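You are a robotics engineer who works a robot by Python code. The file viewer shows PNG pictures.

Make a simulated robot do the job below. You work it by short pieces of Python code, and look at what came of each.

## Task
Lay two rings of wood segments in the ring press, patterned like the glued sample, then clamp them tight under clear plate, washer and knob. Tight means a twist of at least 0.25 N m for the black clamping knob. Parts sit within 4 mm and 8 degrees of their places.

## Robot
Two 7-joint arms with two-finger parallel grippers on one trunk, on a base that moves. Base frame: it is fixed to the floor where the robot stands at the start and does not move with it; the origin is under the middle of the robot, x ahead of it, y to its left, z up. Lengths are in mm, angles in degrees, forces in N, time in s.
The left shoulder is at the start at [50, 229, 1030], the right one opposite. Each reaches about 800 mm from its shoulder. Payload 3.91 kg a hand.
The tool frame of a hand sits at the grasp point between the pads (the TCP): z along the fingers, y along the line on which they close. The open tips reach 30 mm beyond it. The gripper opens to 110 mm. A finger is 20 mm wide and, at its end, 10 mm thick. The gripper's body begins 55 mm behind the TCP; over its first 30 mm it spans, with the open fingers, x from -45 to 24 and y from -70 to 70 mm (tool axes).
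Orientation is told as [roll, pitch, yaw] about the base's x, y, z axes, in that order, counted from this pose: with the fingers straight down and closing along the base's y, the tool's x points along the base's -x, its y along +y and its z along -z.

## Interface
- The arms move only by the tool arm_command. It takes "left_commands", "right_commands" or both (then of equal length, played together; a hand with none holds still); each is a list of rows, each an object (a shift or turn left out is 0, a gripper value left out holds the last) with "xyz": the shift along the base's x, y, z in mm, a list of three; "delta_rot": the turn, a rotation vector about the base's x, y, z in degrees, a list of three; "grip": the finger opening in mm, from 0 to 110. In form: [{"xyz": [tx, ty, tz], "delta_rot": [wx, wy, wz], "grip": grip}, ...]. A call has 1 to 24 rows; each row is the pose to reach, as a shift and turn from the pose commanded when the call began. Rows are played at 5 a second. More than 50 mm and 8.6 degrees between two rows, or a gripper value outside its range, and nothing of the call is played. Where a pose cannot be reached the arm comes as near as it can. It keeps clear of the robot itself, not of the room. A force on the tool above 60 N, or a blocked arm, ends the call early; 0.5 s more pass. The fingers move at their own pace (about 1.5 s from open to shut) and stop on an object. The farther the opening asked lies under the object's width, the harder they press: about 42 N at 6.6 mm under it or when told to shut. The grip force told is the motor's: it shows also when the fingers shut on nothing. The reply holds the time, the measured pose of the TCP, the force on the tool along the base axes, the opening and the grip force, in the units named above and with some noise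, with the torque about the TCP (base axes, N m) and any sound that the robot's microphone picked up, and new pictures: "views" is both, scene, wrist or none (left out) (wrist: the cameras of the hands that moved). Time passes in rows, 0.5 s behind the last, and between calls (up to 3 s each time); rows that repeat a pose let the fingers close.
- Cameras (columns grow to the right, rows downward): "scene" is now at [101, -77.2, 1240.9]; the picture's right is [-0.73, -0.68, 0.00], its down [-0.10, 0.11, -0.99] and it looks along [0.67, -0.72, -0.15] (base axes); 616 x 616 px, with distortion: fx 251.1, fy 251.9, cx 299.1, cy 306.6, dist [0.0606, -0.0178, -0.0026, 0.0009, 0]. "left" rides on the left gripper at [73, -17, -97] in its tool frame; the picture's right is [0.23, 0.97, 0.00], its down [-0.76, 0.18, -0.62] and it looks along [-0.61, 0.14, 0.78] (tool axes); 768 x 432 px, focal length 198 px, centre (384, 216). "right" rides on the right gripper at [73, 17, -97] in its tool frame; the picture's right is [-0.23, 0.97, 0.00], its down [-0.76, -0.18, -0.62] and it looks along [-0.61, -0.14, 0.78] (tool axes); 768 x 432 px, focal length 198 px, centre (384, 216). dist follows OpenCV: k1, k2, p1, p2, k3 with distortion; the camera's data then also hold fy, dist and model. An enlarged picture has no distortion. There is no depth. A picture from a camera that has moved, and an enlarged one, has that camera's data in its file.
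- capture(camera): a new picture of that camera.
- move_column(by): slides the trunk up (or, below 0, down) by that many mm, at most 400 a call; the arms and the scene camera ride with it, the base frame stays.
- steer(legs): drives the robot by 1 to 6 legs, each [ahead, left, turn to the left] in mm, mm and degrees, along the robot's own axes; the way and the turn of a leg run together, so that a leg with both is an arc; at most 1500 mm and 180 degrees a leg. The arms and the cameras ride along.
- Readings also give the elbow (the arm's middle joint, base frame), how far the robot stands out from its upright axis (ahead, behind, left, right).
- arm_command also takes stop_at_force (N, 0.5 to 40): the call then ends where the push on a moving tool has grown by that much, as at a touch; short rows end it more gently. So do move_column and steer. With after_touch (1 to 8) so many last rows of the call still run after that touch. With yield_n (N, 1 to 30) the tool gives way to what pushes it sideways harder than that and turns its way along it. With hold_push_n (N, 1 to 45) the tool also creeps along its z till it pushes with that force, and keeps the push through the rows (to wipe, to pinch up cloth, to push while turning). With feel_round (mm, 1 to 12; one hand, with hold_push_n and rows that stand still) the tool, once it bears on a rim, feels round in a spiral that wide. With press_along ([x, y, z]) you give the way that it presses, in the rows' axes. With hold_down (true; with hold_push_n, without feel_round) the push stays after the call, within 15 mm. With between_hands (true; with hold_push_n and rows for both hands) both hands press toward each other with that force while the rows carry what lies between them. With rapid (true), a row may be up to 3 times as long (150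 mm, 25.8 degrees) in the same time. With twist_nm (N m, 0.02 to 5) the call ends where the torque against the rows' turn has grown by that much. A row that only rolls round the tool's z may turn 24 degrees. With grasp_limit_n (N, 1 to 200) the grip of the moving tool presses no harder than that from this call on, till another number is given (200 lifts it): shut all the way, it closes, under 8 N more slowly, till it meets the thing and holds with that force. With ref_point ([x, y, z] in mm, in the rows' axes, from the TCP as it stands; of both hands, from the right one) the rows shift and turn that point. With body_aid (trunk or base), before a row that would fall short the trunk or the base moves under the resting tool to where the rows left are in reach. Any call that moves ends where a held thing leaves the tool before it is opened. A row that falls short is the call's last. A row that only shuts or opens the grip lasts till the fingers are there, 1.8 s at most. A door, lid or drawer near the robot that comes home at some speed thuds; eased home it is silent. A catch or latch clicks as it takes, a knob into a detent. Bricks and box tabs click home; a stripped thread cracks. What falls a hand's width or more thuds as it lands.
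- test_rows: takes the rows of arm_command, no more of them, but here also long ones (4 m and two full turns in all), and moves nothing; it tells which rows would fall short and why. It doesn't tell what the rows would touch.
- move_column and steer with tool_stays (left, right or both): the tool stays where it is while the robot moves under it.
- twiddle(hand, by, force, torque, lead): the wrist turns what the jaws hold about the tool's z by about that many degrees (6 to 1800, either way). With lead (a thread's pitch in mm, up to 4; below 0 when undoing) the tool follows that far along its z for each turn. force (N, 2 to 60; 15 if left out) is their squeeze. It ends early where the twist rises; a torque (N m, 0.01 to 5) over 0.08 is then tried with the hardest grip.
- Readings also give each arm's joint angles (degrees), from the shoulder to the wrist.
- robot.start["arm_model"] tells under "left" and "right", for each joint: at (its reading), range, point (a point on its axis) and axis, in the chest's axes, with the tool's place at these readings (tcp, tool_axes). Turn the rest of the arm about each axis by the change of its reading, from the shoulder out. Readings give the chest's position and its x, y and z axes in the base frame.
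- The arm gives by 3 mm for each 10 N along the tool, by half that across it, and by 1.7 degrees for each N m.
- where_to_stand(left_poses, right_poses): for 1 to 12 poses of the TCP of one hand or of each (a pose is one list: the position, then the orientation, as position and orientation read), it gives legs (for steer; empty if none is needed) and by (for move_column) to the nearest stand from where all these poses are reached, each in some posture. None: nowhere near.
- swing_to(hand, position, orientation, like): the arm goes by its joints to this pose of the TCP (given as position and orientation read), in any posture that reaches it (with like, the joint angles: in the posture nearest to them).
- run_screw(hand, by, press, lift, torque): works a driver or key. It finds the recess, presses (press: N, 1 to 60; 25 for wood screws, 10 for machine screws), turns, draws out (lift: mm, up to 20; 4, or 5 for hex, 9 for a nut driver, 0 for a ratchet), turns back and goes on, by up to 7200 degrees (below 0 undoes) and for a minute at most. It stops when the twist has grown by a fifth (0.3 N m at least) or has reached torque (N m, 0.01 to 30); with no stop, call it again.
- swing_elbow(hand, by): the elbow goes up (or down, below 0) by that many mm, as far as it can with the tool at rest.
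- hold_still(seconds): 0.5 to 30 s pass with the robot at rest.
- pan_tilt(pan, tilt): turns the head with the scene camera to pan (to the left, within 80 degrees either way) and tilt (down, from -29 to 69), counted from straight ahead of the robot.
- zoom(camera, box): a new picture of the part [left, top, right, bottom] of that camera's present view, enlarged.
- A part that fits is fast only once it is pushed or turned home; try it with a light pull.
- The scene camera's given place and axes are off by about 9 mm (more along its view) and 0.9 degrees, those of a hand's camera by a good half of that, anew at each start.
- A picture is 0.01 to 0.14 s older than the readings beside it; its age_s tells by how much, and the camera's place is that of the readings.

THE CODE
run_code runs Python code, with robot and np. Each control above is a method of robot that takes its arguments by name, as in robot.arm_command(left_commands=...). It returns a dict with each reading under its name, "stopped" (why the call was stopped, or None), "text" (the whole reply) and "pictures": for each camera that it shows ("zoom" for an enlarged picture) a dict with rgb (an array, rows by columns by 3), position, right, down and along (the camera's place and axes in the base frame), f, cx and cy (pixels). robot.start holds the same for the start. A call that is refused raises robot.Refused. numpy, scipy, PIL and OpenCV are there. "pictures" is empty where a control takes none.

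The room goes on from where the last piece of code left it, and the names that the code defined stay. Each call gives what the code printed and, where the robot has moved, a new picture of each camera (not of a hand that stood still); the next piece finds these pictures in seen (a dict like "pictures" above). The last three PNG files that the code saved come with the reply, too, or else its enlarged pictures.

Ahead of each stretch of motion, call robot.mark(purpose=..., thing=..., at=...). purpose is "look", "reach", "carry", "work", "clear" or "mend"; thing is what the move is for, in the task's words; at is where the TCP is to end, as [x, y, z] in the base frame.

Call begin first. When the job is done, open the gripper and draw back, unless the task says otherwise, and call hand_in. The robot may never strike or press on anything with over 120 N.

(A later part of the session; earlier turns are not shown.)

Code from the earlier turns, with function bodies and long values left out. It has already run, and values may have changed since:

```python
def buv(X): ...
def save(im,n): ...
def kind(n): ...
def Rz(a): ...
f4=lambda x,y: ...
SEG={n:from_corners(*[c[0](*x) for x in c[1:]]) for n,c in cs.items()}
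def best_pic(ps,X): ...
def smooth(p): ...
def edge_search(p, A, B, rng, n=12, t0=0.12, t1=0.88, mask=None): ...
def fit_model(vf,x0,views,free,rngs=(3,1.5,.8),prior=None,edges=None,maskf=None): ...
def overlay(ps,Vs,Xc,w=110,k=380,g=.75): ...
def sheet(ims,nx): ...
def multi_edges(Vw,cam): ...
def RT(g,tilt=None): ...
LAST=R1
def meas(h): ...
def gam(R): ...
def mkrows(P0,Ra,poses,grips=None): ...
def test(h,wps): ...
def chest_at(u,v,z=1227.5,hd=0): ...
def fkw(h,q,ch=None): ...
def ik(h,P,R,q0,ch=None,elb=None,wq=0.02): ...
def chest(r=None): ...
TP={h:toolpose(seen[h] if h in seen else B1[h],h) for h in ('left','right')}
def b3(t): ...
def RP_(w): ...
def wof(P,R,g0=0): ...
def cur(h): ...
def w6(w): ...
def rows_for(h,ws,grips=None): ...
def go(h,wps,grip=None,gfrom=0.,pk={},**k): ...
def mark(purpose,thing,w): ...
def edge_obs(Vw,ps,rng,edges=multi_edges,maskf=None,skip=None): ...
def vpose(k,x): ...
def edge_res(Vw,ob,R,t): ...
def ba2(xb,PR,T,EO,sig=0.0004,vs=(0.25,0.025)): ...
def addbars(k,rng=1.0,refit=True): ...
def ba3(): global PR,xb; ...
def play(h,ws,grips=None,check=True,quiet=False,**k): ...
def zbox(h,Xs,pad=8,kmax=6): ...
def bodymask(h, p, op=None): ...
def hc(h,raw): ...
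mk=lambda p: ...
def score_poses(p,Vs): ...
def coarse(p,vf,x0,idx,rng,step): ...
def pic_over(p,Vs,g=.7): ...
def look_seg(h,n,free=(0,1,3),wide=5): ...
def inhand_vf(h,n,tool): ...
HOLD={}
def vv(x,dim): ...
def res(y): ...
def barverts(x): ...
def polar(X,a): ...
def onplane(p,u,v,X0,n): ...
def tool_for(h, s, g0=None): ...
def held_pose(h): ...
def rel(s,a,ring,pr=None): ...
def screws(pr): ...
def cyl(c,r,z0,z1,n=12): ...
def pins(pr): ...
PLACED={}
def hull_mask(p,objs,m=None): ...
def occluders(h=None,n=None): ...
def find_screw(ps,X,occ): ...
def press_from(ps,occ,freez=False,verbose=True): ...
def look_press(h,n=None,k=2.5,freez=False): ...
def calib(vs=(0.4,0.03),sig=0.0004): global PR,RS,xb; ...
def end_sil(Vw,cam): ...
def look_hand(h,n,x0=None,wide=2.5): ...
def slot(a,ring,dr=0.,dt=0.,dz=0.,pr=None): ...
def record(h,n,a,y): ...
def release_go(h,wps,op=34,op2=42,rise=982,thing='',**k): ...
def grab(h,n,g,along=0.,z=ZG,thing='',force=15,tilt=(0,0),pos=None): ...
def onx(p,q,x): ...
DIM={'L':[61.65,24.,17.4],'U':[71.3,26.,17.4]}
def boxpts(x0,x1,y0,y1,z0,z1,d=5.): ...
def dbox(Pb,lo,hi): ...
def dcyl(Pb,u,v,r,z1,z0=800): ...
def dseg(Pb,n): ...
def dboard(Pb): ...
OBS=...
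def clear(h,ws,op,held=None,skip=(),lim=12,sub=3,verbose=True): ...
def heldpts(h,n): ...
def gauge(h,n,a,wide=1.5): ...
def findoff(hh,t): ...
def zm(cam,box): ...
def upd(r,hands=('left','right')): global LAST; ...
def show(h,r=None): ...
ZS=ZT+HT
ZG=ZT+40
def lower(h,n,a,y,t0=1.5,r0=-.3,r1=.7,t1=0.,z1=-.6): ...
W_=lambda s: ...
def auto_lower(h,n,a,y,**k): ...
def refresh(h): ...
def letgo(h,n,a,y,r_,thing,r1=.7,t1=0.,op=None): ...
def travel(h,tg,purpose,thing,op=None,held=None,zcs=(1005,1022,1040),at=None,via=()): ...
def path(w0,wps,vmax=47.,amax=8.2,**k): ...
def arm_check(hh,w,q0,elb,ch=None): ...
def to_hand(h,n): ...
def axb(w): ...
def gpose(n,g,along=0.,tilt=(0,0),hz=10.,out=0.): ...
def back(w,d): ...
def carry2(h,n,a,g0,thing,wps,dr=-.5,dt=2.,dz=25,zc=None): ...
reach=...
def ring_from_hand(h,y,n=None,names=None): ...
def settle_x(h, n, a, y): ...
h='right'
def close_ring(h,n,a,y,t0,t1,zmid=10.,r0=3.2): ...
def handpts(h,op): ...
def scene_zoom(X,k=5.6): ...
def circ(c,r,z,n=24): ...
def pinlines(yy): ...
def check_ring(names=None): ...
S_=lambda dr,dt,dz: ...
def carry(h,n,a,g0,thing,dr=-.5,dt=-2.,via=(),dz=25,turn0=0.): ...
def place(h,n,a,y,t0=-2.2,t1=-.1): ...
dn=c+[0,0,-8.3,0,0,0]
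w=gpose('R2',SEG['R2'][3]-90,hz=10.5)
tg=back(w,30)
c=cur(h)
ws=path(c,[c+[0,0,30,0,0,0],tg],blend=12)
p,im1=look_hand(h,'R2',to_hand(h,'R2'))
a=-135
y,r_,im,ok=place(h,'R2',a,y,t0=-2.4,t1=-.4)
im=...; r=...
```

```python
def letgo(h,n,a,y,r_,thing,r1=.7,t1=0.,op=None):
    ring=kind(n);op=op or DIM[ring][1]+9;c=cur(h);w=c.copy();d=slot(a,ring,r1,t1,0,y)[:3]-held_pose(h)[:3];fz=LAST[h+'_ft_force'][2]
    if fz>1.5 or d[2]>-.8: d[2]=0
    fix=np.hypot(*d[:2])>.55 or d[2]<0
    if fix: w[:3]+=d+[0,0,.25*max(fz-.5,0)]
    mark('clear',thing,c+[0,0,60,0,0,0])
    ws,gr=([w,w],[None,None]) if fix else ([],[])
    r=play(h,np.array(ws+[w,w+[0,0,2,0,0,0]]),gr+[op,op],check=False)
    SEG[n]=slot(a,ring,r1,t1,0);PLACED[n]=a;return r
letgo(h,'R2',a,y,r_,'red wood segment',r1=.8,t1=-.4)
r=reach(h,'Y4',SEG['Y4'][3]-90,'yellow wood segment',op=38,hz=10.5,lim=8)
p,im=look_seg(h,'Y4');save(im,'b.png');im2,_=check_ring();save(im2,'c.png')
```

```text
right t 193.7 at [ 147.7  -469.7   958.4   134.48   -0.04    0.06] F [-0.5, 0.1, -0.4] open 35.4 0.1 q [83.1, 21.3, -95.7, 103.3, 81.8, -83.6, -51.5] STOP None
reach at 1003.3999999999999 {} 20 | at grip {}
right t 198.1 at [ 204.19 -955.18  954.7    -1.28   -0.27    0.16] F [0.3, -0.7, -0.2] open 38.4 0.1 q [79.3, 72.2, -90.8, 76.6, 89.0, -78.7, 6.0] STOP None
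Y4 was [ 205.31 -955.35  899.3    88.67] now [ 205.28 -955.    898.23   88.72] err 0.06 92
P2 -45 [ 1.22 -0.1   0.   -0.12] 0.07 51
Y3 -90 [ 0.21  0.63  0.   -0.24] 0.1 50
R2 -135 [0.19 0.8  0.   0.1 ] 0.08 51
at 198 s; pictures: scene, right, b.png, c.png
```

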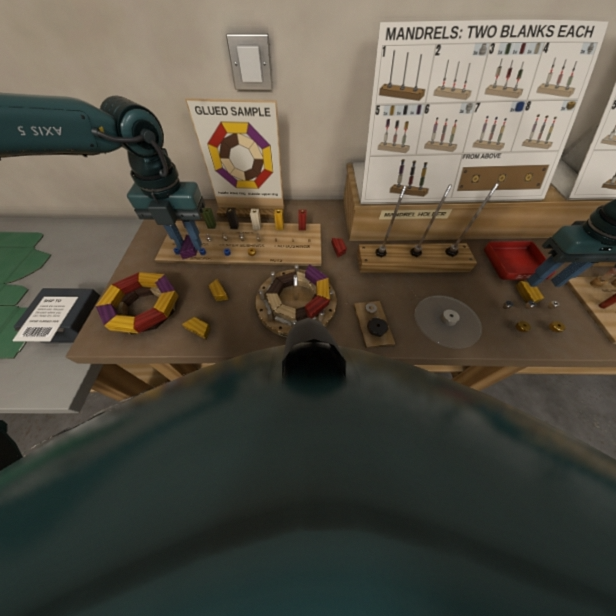

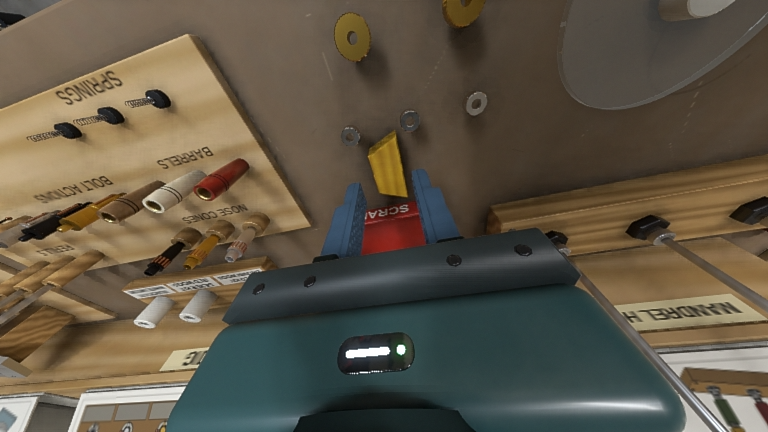

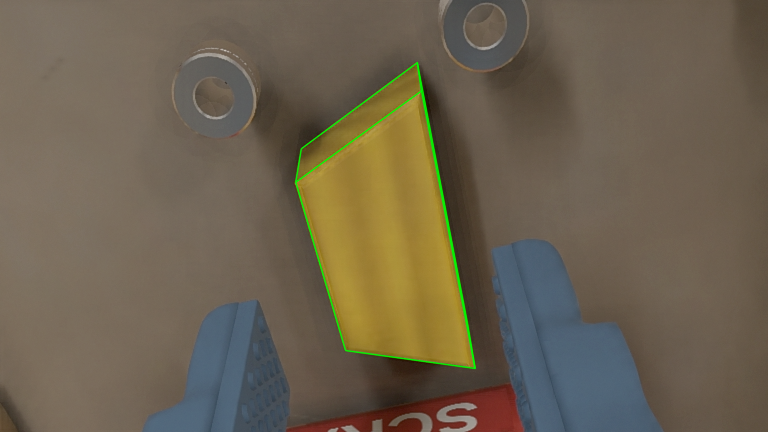

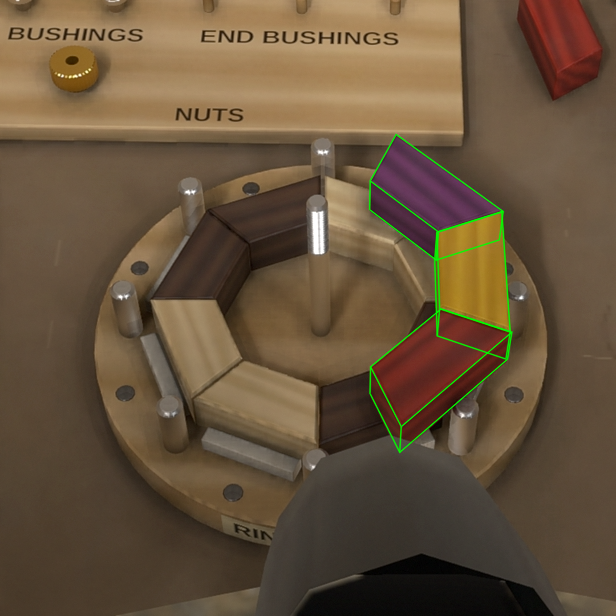

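```python
r=grab(h,'Y4',SEG['Y4'][3]-90,z=ZG+.7,thing='yellow wood segment');assert 24<r[h+'_opening']<27.5
p,im1=look_hand(h,'Y4',to_hand(h,'Y4'))
a=180;r=carry(h,'Y4',a,90,'yellow wood segment');y,r_,im=gauge(h,'Y4',a);save(np.hstack([im1,im]),'a.png')
im,p=ring_from_hand(h,y,'Y4',['P2','Y3','R2']);save(im,'b.png')
```

```text
right t 200.5 at [ 205.9  -955.63  920.     -1.31    0.24   -0.25] F [0.3, 0.5, -0.2] open 25.1 12.0 q [75.0, 70.6, -91.2, 74.1, 89.5, -73.7, 5.1] STOP None
Y4 in hand was [ 0.74  0.   21.77 90.  ] now [ 0.38  0.   21.81 90.  ] err 0.02 20
carry at 997.0363213429105 {'R2': 5.2} 15
right t 204.0 at [ 131.21 -424.83  982.1    89.36   -0.04   -0.14] F [0.1, 0.4, -0.1] open 25.1 12.3 q [84.2, 13.7, -93.4, 101.4, 83.4, -86.5, -1.1] STOP None
Y4 in hand was [ 0.38  0.   21.81 90.  ] now [ 0.46  0.   21.82 90.  ] err 0.02 20
press [ 189.62 -427.74  897.65   -0.56] d [-0.34 -0.28  0.12  0.11] screws [4, 5] rms 0.02
rel (out,along,up,yaw) [-0.27 -1.86 23.93 -0.09]
P2 -45 [ 0.88 -0.41  0.    0.53] 0.07 51
Y3 -90 [ 0.31 -0.4   0.   -0.05] 0.09 46
R2 -135 [ 0.59  0.08  0.   -0.74] 0.12 50
at 204 s; pictures: scene, right, a.png, b.png
```

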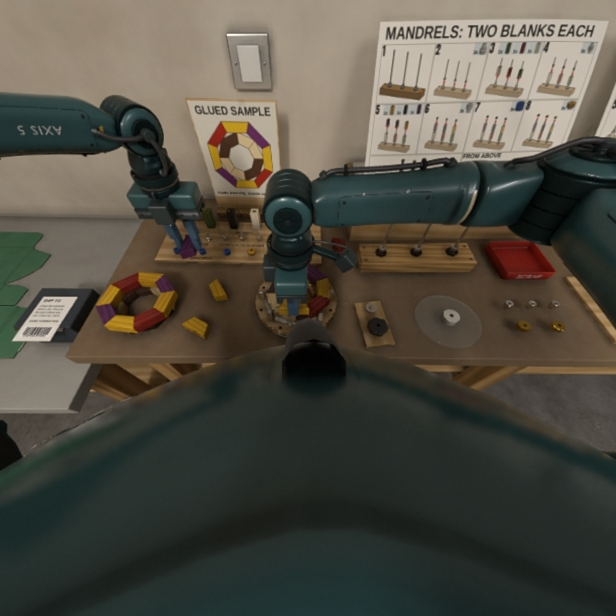

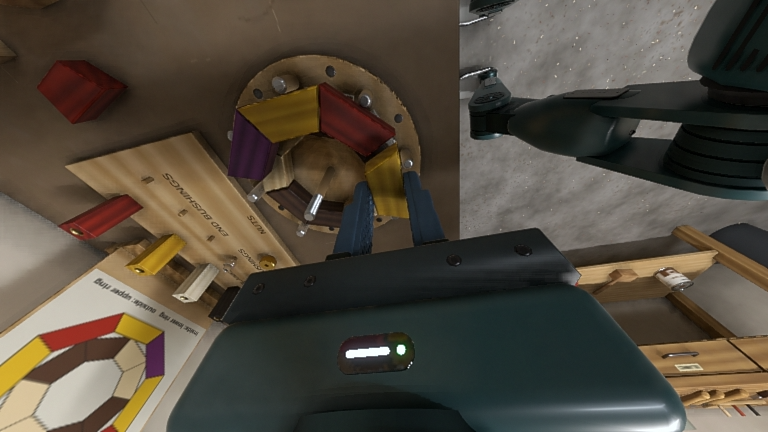

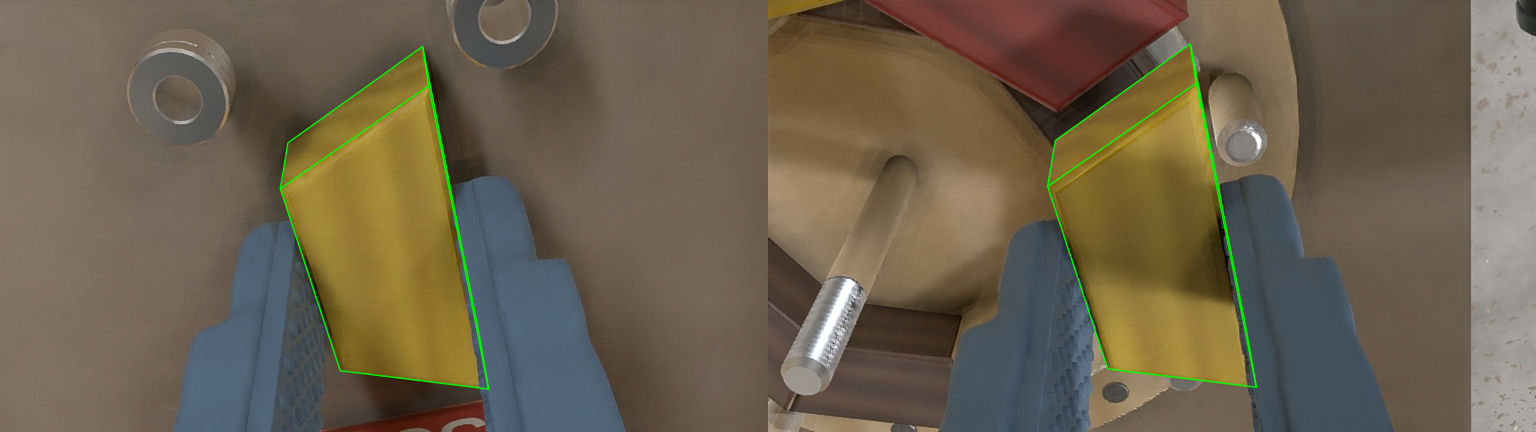

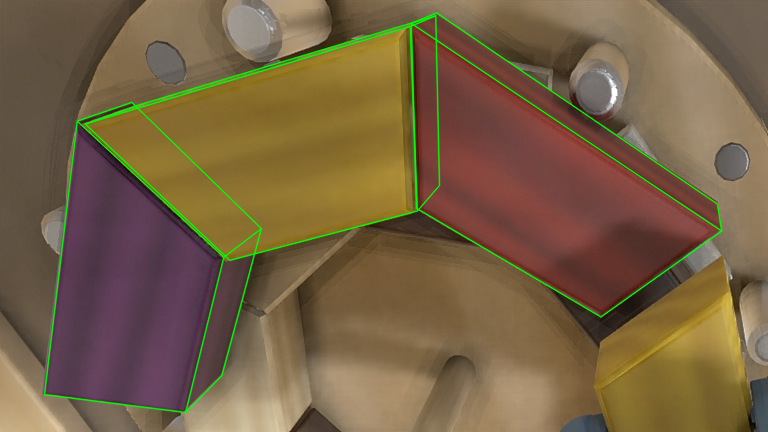

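```python
def lower(h,n,a,y,t0=1.5,r0=-.3,r1=.7,t1=0.,z1=-.6):
    ring=kind(n);S_=lambda dr,dt,dz:tool_for(h,slot(a,ring,dr,dt,dz,y))
    wp=np.array([S_(r0,t0,20),S_(r0,t0,12),S_(r0+.2,t0*.8+t1*.2,5.5),S_(r1,t1,2.8),S_(r1,t1,1.0),S_(r1,t1,z1)])
    return play(h,wp)
y,r_,im,ok=place(h,'Y4',a,y,t0=-2.2,t1=-.1);save(im,'a.png')
SEG['R1'][:2]+=[0,1]
tlR=-15*np.array([Rz(SEG['R1'][3])[0,0],Rz(SEG['R1'][3])[1,0]]);print(tlR)
wR=gpose('R1',SEG['R1'][3]-90,tilt=tlR,hz=11.5);print(wR,axb(wR));clear(h,np.array([back(wR,80),back(wR,36),wR]),40,skip=['R1'],lim=25);arm_check('right',wR,[80,30,-95,70,85,-70,40],1180)
```

```text
right t 205.4 at [ 130.08 -425.67  959.2    89.18    0.02   -0.47] F [3.5, -1.7, 1.7] open 25.1 12.4 q [81.9, 13.8, -95.2, 101.1, 80.6, -84.6, -1.0] STOP None
Y4 in hand was [ 0.46  0.   21.82 90.  ] now [ 0.43  0.   21.82 90.  ] err 0.02 12
press [ 189.67 -427.77  898.17   -0.62] d [-0.29 -0.31  0.64  0.06] screws [4, 5] rms 0.01
rel (out,along,up,yaw) [ 0.78 -1.04  0.51 -0.2 ]
seated [ 0.04  0.   22.33] [ 0.78 -1.43  0.   -0.2 ]
ok True
[  3.22 -14.65]
[ 361.22 -544.93  920.01   12.41    3.22  -14.65] [ 0.25  0.06 -0.97]
clearance {'riser': 7.3, 'board': 16.4, 'mandrels': 22.3, 'holder': 6.6, 'tray': 12.4}
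right [ 361.22 -544.93  920.01   12.41    3.22  -14.65] err 0.0 q [  82.   18. -100.   63.   80.  -63.   36.] elbow [  95. -748. 1180.] forearm {'mandrels': 20}
at 205 s; pictures: scene, right, a.png
```

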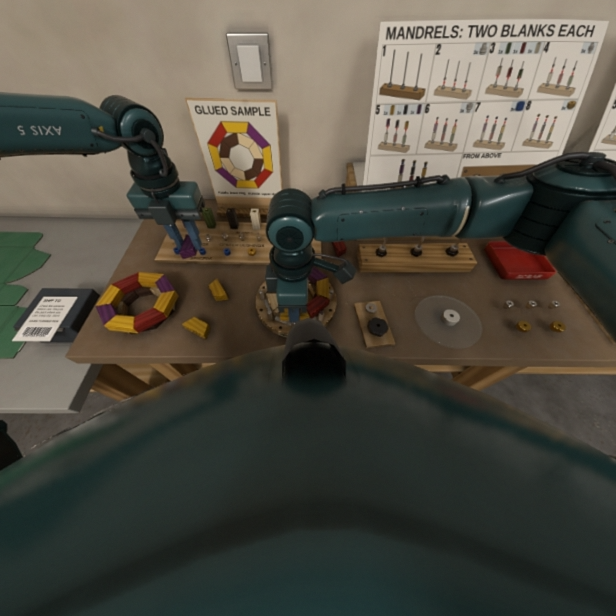

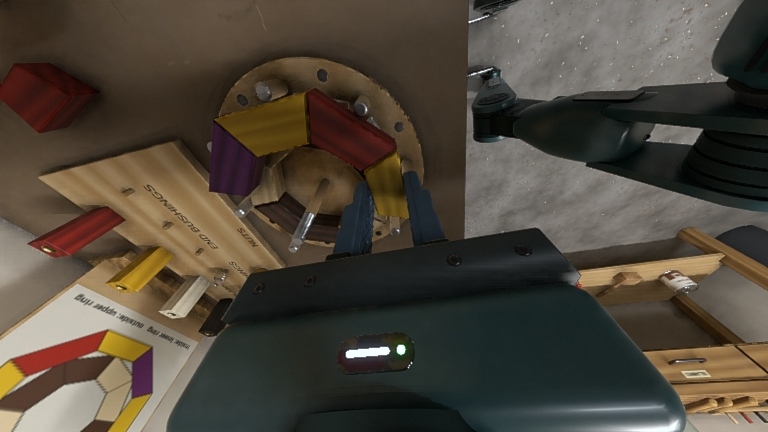

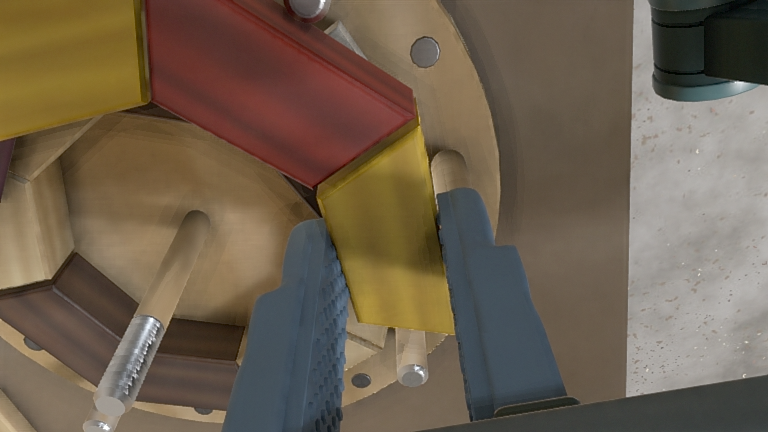

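```python
letgo(h,'Y4',a,y,r_,'yellow wood segment',r1=.5,t1=-.1)
tlR=np.array([Rz(SEG['R1'][3])[0,0],Rz(SEG['R1'][3])[1,0]])*-17
r=reach(h,'R1',SEG['R1'][3]-90,'red wood segment',op=38,hz=11,tilt=tlR,lim=8,dz=38,via=[(230,-520,45,2,-9)])
p,im=look_seg(h,'R1');save(im,'b.png');im2,_=check_ring();save(im2,'c.png')
```

```text
right t 206.7 at [ 129.62 -426.44  960.1    89.26    0.05    0.24] F [0.6, 0.5, -0.4] open 35.0 0.0 q [82.0, 14.1, -94.9, 100.9, 81.3, -84.8, -1.5] STOP None
reach at 1005.1 {'rod': 11.6} 14 | at grip {'riser': 8.0, 'holder': 6.5}
right t 210.0 at [ 349.51 -547.68  956.1    12.44    3.38  -16.48] F [-0.3, -0.6, 0.1] open 38.4 0.0 q [79.8, 23.1, -89.2, 71.7, 71.4, -70.9, 39.0] STOP None
R1 was [ 368.8  -543.26  898.39  102.41] now [ 369.85 -543.19  898.23  102.51] err 0.09 83
P2 -45 [ 1.27 -0.12  0.    0.12] 0.08 51
Y3 -90 [ 0.25  0.69  0.   -0.36] 0.08 49
R2 -135 [ 0.16 -0.92  0.    0.14] 0.07 46
Y4 180 [ 0.86 -0.44  0.   -0.19] 0.09 48
at 210 s; pictures: scene, right, b.png, c.png
```

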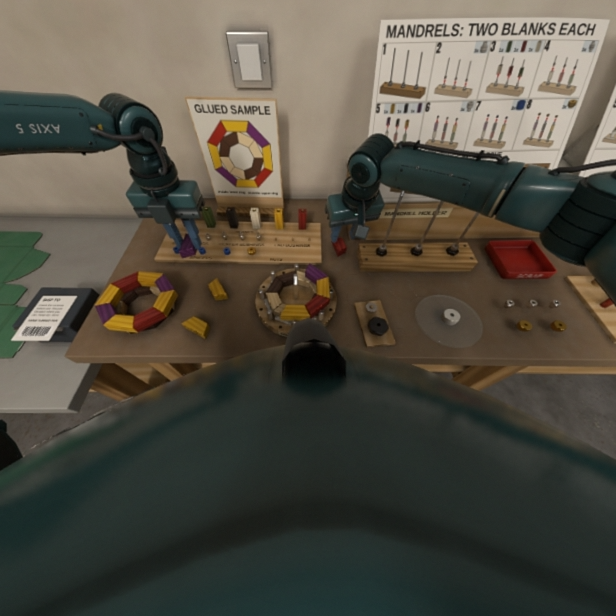

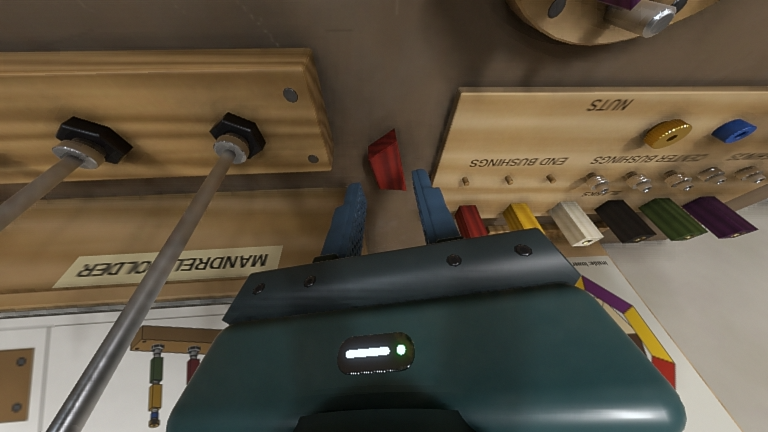

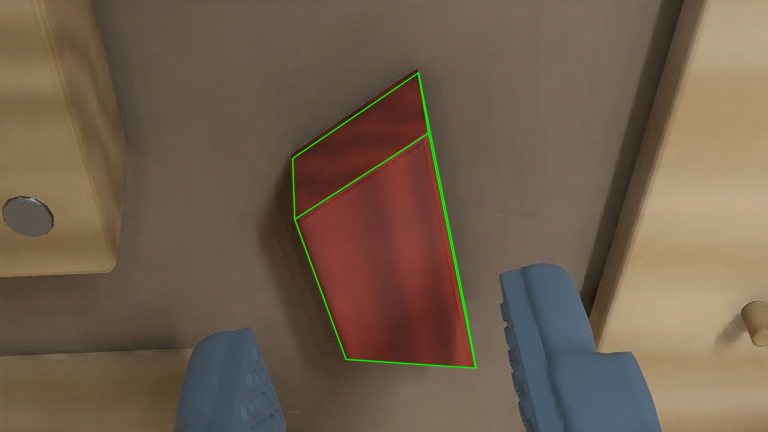

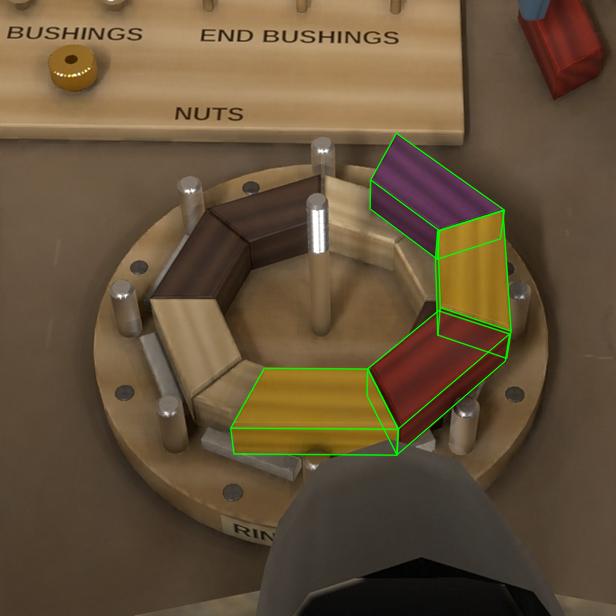

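```python
from scipy.spatial import cKDTree
def set_other(o):
    P,Rt=TP[o];f,b=handpts(o,LAST[o+'_opening']);Xw=P+np.vstack([f,b])@Rt.T;Pb=np.array([buv(x) for x in Xw]);tr=cKDTree(Pb)
    E=buv(np.array(LAST[o+'_elbow']));Wr=buv(P-190*Rt[:,2]);tr2=cKDTree(E+(Wr-E)*np.linspace(0,1,30)[:,None])
    OBS['other']=lambda Q:np.minimum(tr.query(Q[::3],distance_upper_bound=200)[0].min(),tr2.query(Q[::3],distance_upper_bound=250)[0].min()-50)*np.ones(1)-15
h='left';refresh(h);set_other('right')
p,im1=look_hand(h,'P1');HOLD[h][2]+=.8;HOLD[h][0]-=.4
a=135;c=cur(h);tg=tool_for(h,slot(a,'U',-.5,-2,25),225);ov=tg+[0,0,22,0,0,0]
ws=path(c,[ov,tg]);cl=clear(h,ws,26,heldpts(h,'P1'),lim=30);mark('carry','purple wood segment',tool_for(h,slot(a,'U'),225));r=play(h,ws)
y,r_,im=gauge(h,'P1',a);save(np.hstack([im1,im]),'a.png')
im,p=ring_from_hand(h,y,'P1',['P2','Y3','R2','Y4']);save(im,'b.png')
```

```text
P1 in hand was [  0.53   0.    19.6  -90.  ] now [  0.35   0.    19.84 -90.  ] err 0.03 18
clearance {'rod': 25.2, 'pins': 18.6, 'C3': 25.0, 'C4': 25.0, 'Y4': 5.3}
left t 212.5 at [ 152.4  -385.13  982.    224.3     0.1     0.23] F [-0.2, 0.0, 0.6] open 25.0 12.6 q [106.5, 19.5, -119.2, 105.5, -79.9, 63.9, 123.8] STOP None
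P1 in hand was [ -0.05   0.    20.64 -90.  ] now [  0.04   0.    20.32 -90.  ] err 0.03 19
press [ 190.64 -427.34  897.31   -0.73] d [ 0.67  0.12 -0.22 -0.06] screws [0, 1, 2, 7] rms 0.06
rel (out,along,up,yaw) [-1.65 -2.09 25.67  0.03]
P2 -45 [ 1.73 -1.06  0.    0.42] 0.06 52
Y3 -90 [ 1.54 -0.8   0.    0.12] 0.08 44
R2 -135 [ 0.12 -0.21  0.   -0.19] 0.01 11
Y4 180 [ 1.25  0.3   0.   -0.06] 0.03 19
at 213 s; pictures: scene, left, a.png, b.png
```

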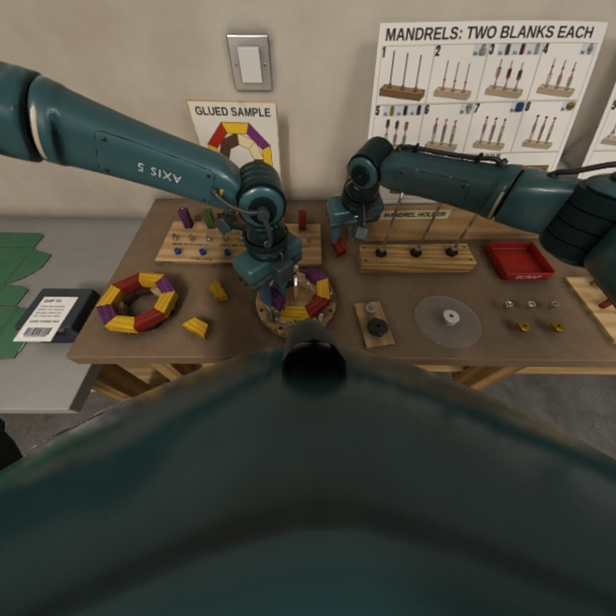

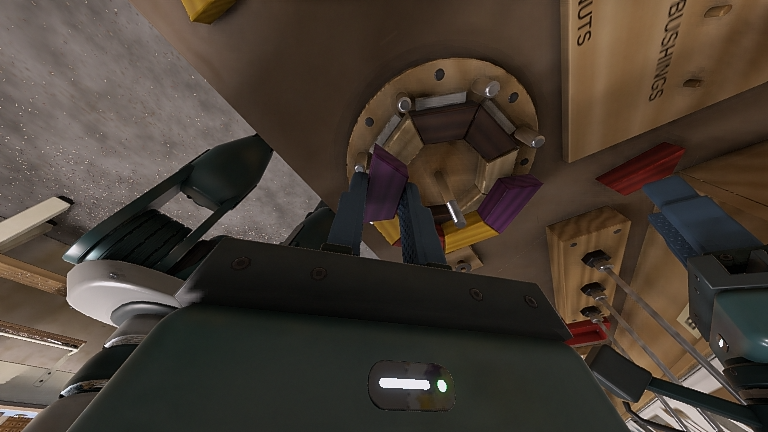

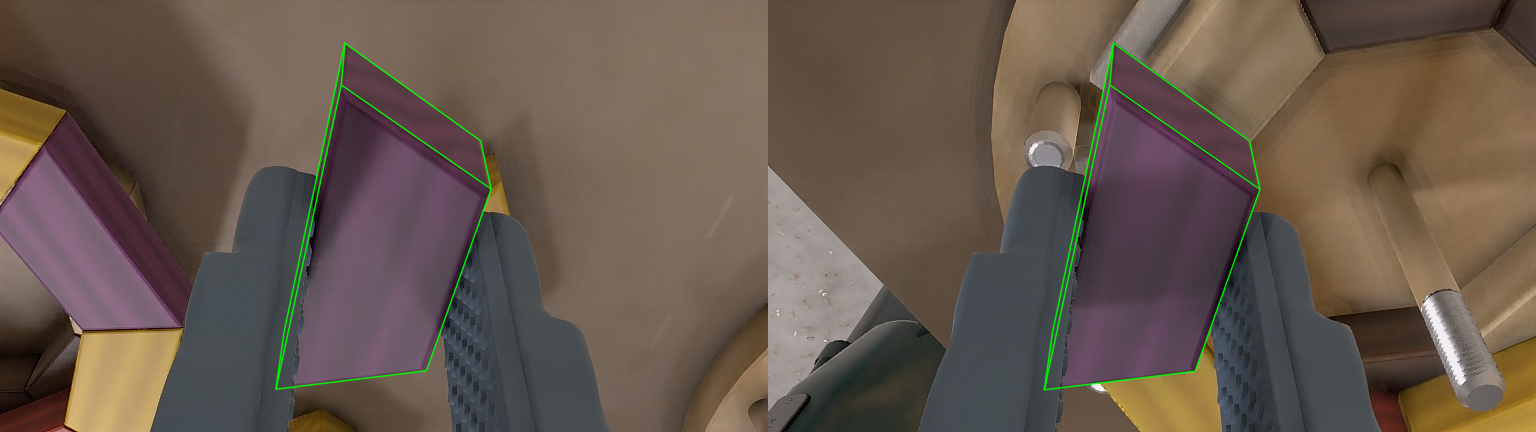

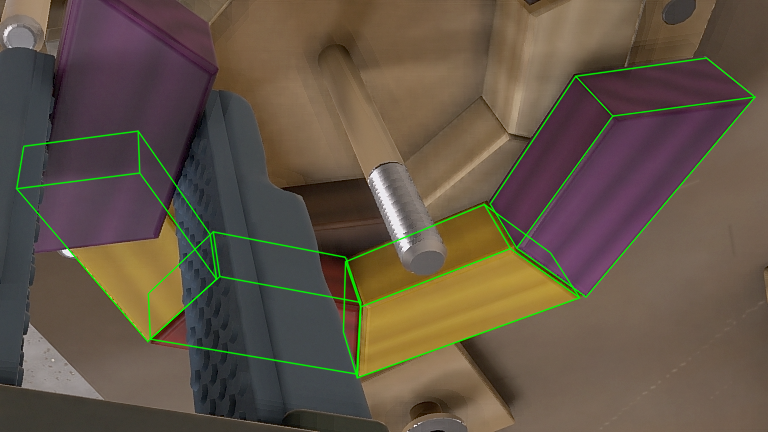

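```python
HOLD[h][2]+=.6;HOLD[h][0]-=.35
y,r_,im,ok=place(h,'P1',a,y,t0=-2.2,t1=-.1);save(im,'a.png')
if ok:
    letgo(h,'P1',a,y,r_,'purple wood segment',r1=.7,t1=-.1)
    r=reach(h,'Y1',SEG['Y1'][3]+90,'yellow wood segment',op=40,hz=10.5,lim=8)
    p,im=look_seg(h,'Y1');save(im,'b.png');im2,_=check_ring();save(im2,'c.png')
```

```text
left t 213.9 at [ 148.77 -383.53  957.    224.31   -0.38   -0.16] F [0.9, -1.1, 0.1] open 25.0 12.1 q [104.0, 19.1, -121.1, 105.7, -83.5, 61.0, 125.5] STOP None
P1 in hand was [ -0.31   0.    20.92 -90.  ] now [  0.3    0.    19.96 -90.  ] err 0.03 19
press [ 190.03 -426.6   897.2    -0.68] d [ 0.07  0.86 -0.33 -0.01] screws [0, 1, 2, 7] rms 0.04
rel (out,along,up,yaw) [ 0.86 -0.82  1.14 -0.02]
ok True
left t 215.2 at [ 148.63 -383.5   957.3   224.32   -0.32   -0.16] F [-0.6, -1.1, 0.1] open 35.4 0.1 q [104.0, 19.1, -121.0, 105.7, -83.5, 61.2, 125.6] STOP None
reach at 1002.2999999999998 {} 7 | at grip {}
left t 217.0 at [ 119.63 -219.61  951.1   241.16    0.3     0.11] F [-0.3, -0.3, -0.2] open 40.1 0.1 q [105.2, 51.6, -125.1, 120.9, -93.6, 65.8, 128.1] STOP None
Y1 was [ 121.14 -219.62  897.92  151.19] now [ 120.68 -217.66  898.23  151.02] err 0.08 82
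P2 -45 [ 1.24 -0.15  0.    0.11] 0.1 51
Y3 -90 [ 0.26  0.62  0.   -0.3 ] 0.08 50
R2 -135 [ 0.23 -0.89  0.    0.16] 0.09 48
Y4 180 [ 0.94 -0.36  0.   -0.5 ] 0.1 50
P1 135 [ 0.47  0.18  0.   -0.27] 0.06 41
at 217 s; pictures: scene, left, a.png, b.png, c.png
```

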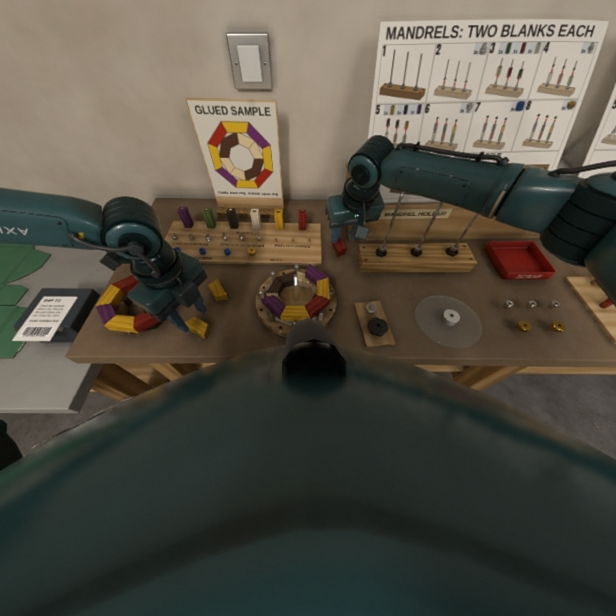

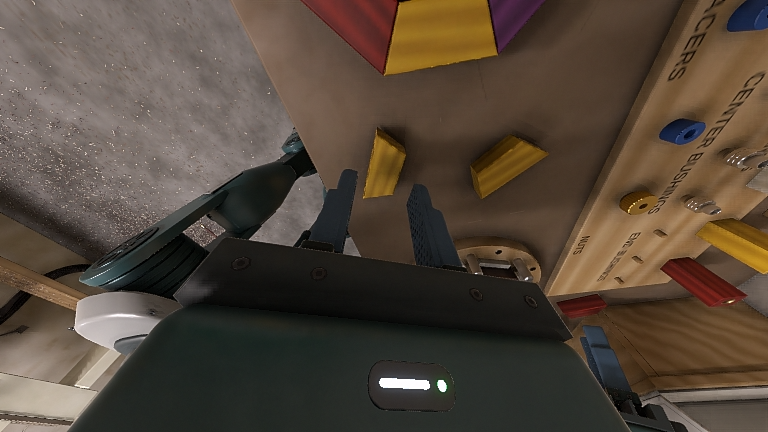

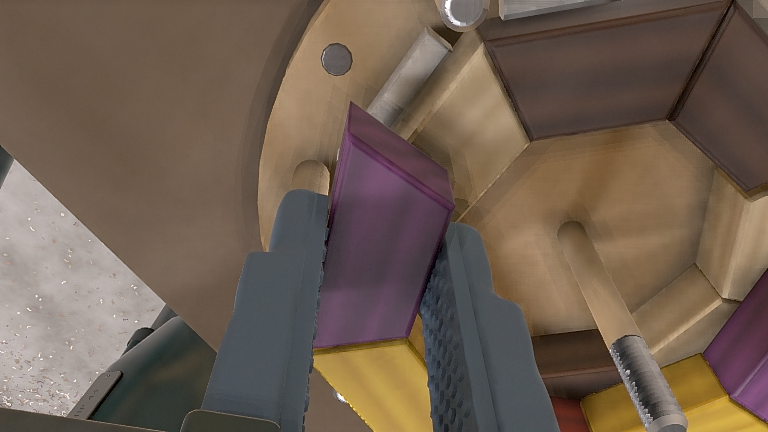

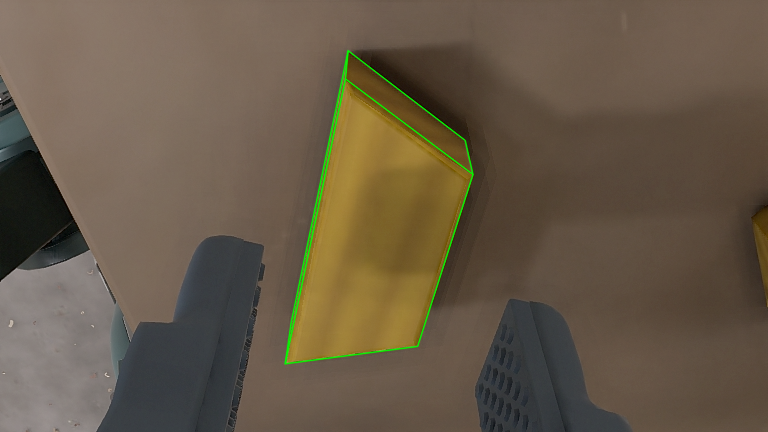

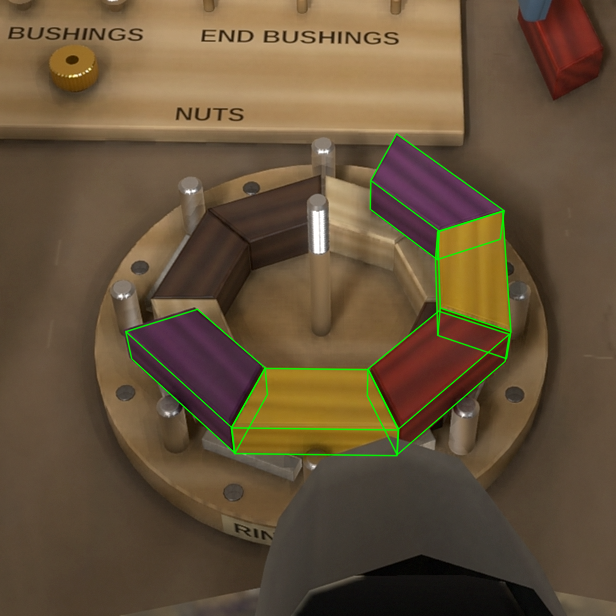

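```python
r=grab(h,'Y1',SEG['Y1'][3]+90,z=ZG+.7,thing='yellow wood segment');assert 24<r[h+'_opening']<27.5
p,im1=look_hand(h,'Y1',to_hand(h,'Y1'))
a=90;r=carry(h,'Y1',a,180,'yellow wood segment');y,r_,im=gauge(h,'Y1',a);save(np.hstack([im1,im]),'a.png')
```

```text
left t 219.5 at [ 122.18 -219.89  921.5   240.97   -0.21   -0.26] F [0.3, -0.7, -0.5] open 25.4 12.3 q [98.7, 51.6, -123.8, 118.9, -98.8, 63.6, 128.7] STOP None
Y1 in hand was [  1.25   0.    23.25 -90.  ] now [  0.74   0.    23.37 -90.  ] err 0.03 19
carry at 998.6011923978166 {'P1': 5.3} 11
left t 222.1 at [ 192.22 -366.87  985.4   179.43    0.2     0.21] F [1.0, 0.5, -0.1] open 25.4 12.0 q [98.8, 23.7, -110.4, 98.0, -83.9, 72.6, 71.2] STOP None
Y1 in hand was [  0.74   0.    23.37 -90.  ] now [  0.68   0.    23.41 -90.  ] err 0.01 19
press [ 190.48 -426.62  897.17   -0.65] d [ 0.52  0.84 -0.36  0.02] screws [0, 1, 7] rms 0.04
rel (out,along,up,yaw) [ 1.2  -1.66 26.12  0.09]
at 222 s; pictures: scene, left, a.png
```

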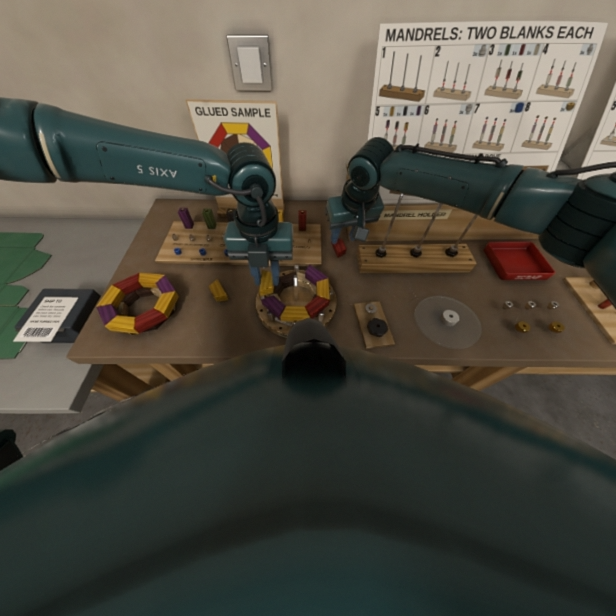

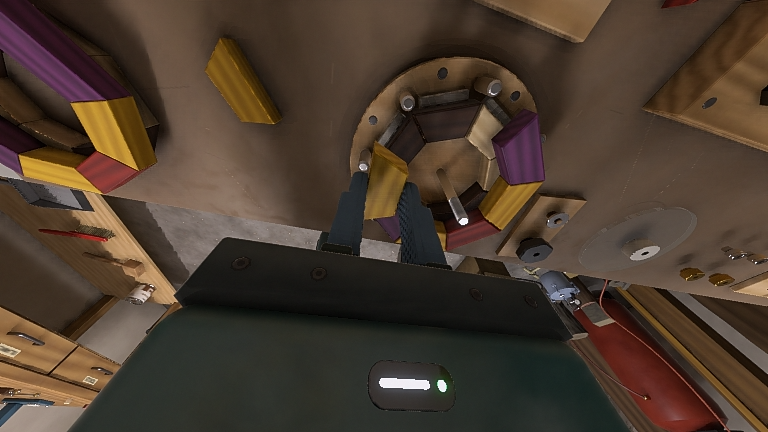

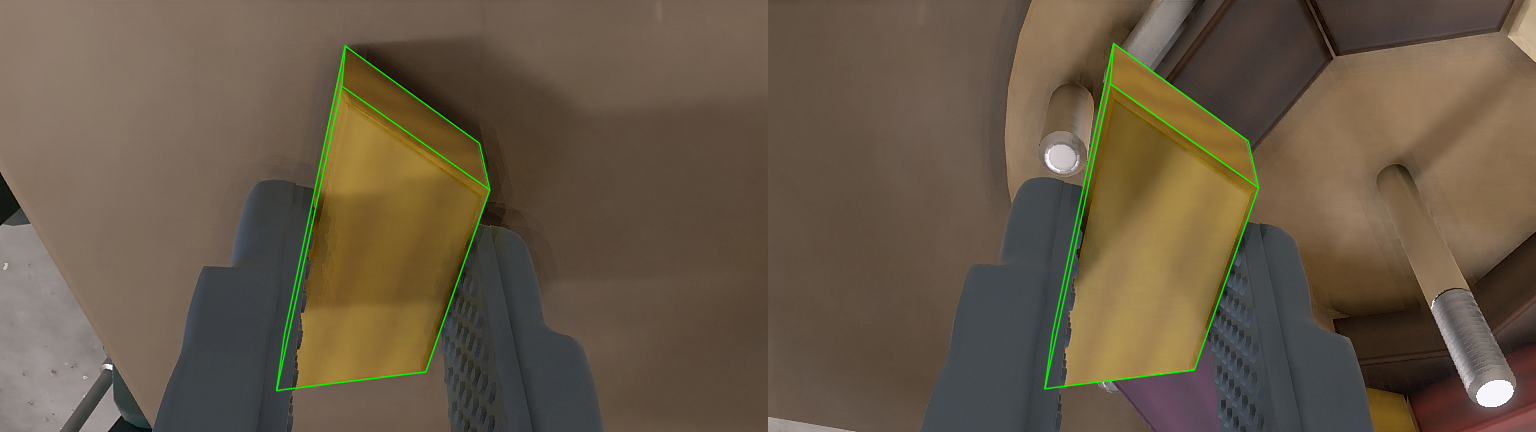

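```python
y,r_,im,ok=place(h,'Y1',a,y,t0=-2.2,t1=.1);save(im,'a.png')
sl=slot(0,'U');clear(h,np.array([[sl[0],sl[1],1000,265,0,0],[sl[0],sl[1],958,269,0,0]]),36,lim=60)
print(test('left',[(190,-368,1000,180),(219,-243,955,211),(235,-330,1000,240),(248,-428,1000,269.5),(248,-428,958,269.5)]))
```

```text
left t 223.4 at [ 190.71 -369.14  961.3   179.41    0.18   -0.3 ] F [0.8, 0.9, 2.8] open 25.4 12.5 q [96.3, 23.0, -111.9, 97.7, -87.0, 70.1, 72.4] STOP None
Y1 in hand was [  0.68   0.    23.41 -90.  ] now [  0.68   0.    23.41 -90.  ] err 0.0 19
press [ 189.92 -427.81  897.95   -0.73] d [-0.05 -0.35  0.42 -0.05] screws [0, 1, 7] rms 0.05
rel (out,along,up,yaw) [ 0.1  -0.85  1.24  0.13]
seated [-0.38  0.   24.66] [ 0.1   0.2  -0.01  0.13]
ok True
clearance {'rod': 20.7, 'pins': 4.0, 'pressbase': 30.5, 'tray': 39.1, 'trayparts': 55.6, 'other': 16.1, 'D2': 24.7, 'C1': 10.5, 'C3': 52.4, 'Y3': 42.3, 'D4': 52.4, 'C2': 25.6, 'P2': 12.4, 'D3': 10.5}
every row is in reach
at 223 s; pictures: scene, left, a.png
```

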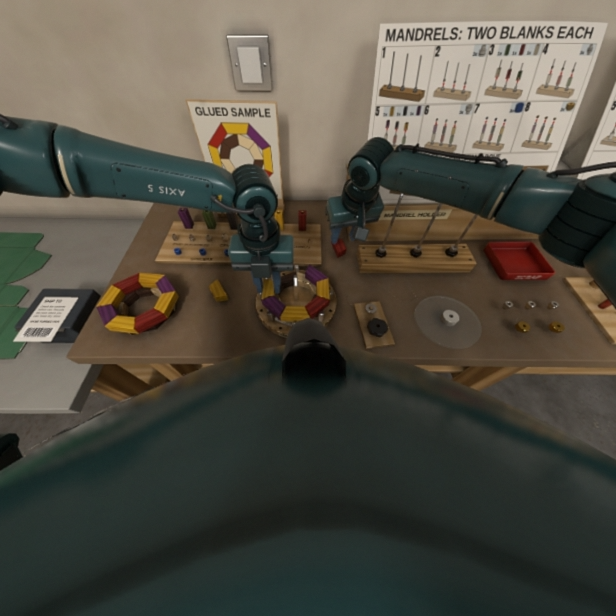

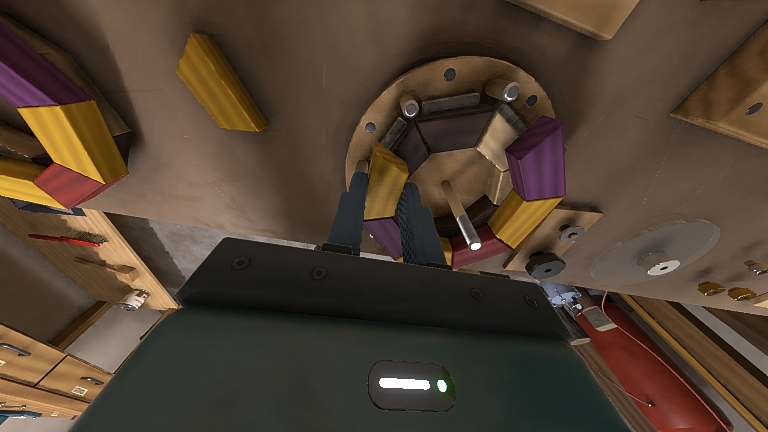

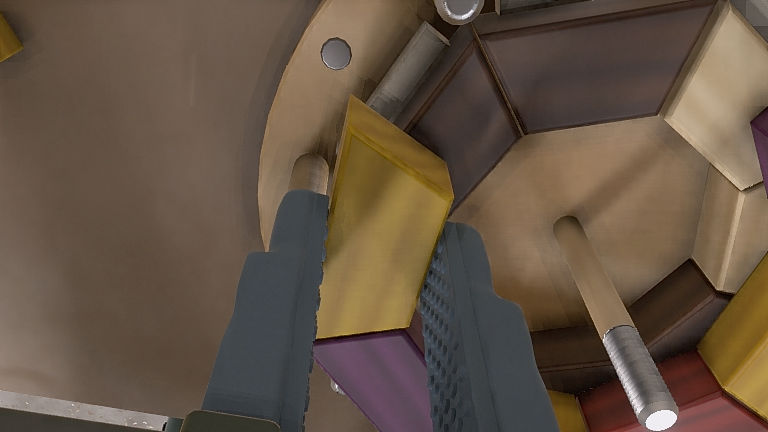

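```python
print(h,a,y,r_)
print(cur('left'),cur('right'))
print(SEG)
print(OBS)
```

```text
left 90 [ 189.92 -427.81  897.95   -0.73] [ 0.1   0.2  -0.01  0.13]
[ 190.71 -369.14  961.3   179.41    0.18   -0.3 ] [ 349.51 -547.68  956.1    12.44    3.38  -16.48]
{'Y1': array([ 120.68, -217.66,  898.23,  151.02]), 'Y2': array([ 219.29, -242.64,  897.74,  -58.57]), 'D2': array([ 210.55, -381.39,  916.23,   66.83]), 'D1': array([ 143.04, -446.26,  916.23, -158.17]), 'C1': array([ 236.28, -447.72,  916.23,  -23.17]), 'C3': array([ 171.17, -380.53,  916.23,  111.83]), 'C4': array([ 143.88, -408.17,  916.23,  156.83]), 'R1': array([ 369.85, -543.19,  898.23,  102.51]), 'Y3': array([ 188.57, -486.65,  936.23,  -90.67]), 'Y4': array([ 130.82, -426.67,  936.23,  179.33]), 'R2': array([ 147.15, -468.72,  936.23, -135.67]), 'D4': array([ 170.35, -474.05,  916.23, -113.17]), 'C2': array([ 208.44, -474.4 ,  916.23,  -68.17]), 'P2': array([ 231.4 , -469.74,  936.23,  -45.67]), 'D3': array([ 236.89, -408.66,  916.23,   21.83]), 'P1': array([ 148.56, -384.93,  936.23,  134.33])}
{'rod': <function <lambda> at 0x7f31f60007c0>, 'pins': <function <lambda> at 0x7f31f6003f60>, 'pressbase': <function <lambda> at 0x7f31f6003ec0>, 'wall': <function <lambda> at 0x7f31f5fc0040>, 'riser': <function <lambda> at 0x7f31f5fc00e0>, 'board': <function dboard at 0x7f31f6000040>, 'card': <function <lambda> at 0x7f31f5fc0180>, 'mandrels': <function <lambda> at 0x7f31f5fc0220>, 'holder': <function <lambda> at 0x7f31f5fc02c0>, 'blanks': <function <lambda> at 0x7f31f5fc0360>, 'tray': <function <lambda> at 0x7f31f5fc0400>, 'trayparts': <function <lambda> at 0x7f31f5fc04a0>, 'sample': <function <lambda> at 0x7f31f5fc0540>, 'nuts': <function <lambda> at 0x7f31f5fc05e0>, 'bush': <function <lambda> at 0x7f31f5fc0680>,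 'scrap': <function <lambda> at 0x7f31f5fc0720>, 'knob': <function <lambda> at 0x7f31f5fc07c0>, 'washer': <function <lambda> at 0x7f31f5fc0860>, 'hub': <function <lambda> at 0x7f31f5fc0900>, 'switch': <function <lambda> at 0x7f31f5fc09a0>, 'other': <function set_other.<locals>.<lambda> at 0x7f31f5cd82c0>}
at 223 s; pictures: none, as the robot has not moved
```

```python
r=letgo(h,'Y1',a,y,r_,'yellow wood segment',r1=.7,t1=.1)
n='Y2';g=SEG[n][3]-90+360
r=reach(h,n,g,'yellow wood segment',op=38)
p,im=look_seg(h,n);save(im,'a.png')
im2,p2=check_ring();save(im2,'b.png')
```

```text
left t 224.7 at [ 190.09 -367.05  960.3   179.41    0.05   -0.39] F [0.8, 0.3, 0.1] open 35.5 0.0 q [96.4, 23.3, -111.9, 98.0, -87.0, 70.1, 72.3] STOP None
reach at 1005.3 {} 8 | at grip {}
left t 226.8 at [ 219.52 -242.77  954.4   211.08   -0.22    0.21] F [-0.4, 0.8, 1.5] open 38.5 0.1 q [97.3, 40.3, -115.1, 97.2, -86.5, 69.0, 85.9] STOP None
Y2 was [ 219.29 -242.64  897.74  -58.57] now [ 218.61 -241.68  898.23  -58.99] err 0.08 80
P2 -45 [ 1.2  -0.09  0.    0.14] 0.09 50
Y3 -90 [ 0.21  0.65  0.   -0.24] 0.08 49
R2 -135 [ 0.16 -0.87  0.    0.12] 0.09 49
Y4 180 [ 0.86 -0.44  0.   -0.07] 0.06 45
P1 135 [ 0.76  0.36  0.   -0.53] 0.09 39
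Y1 90 [ 0.57 -0.94  0.    0.34] 0.09 47
at 227 s; pictures: scene, left, a.png, b.png
```

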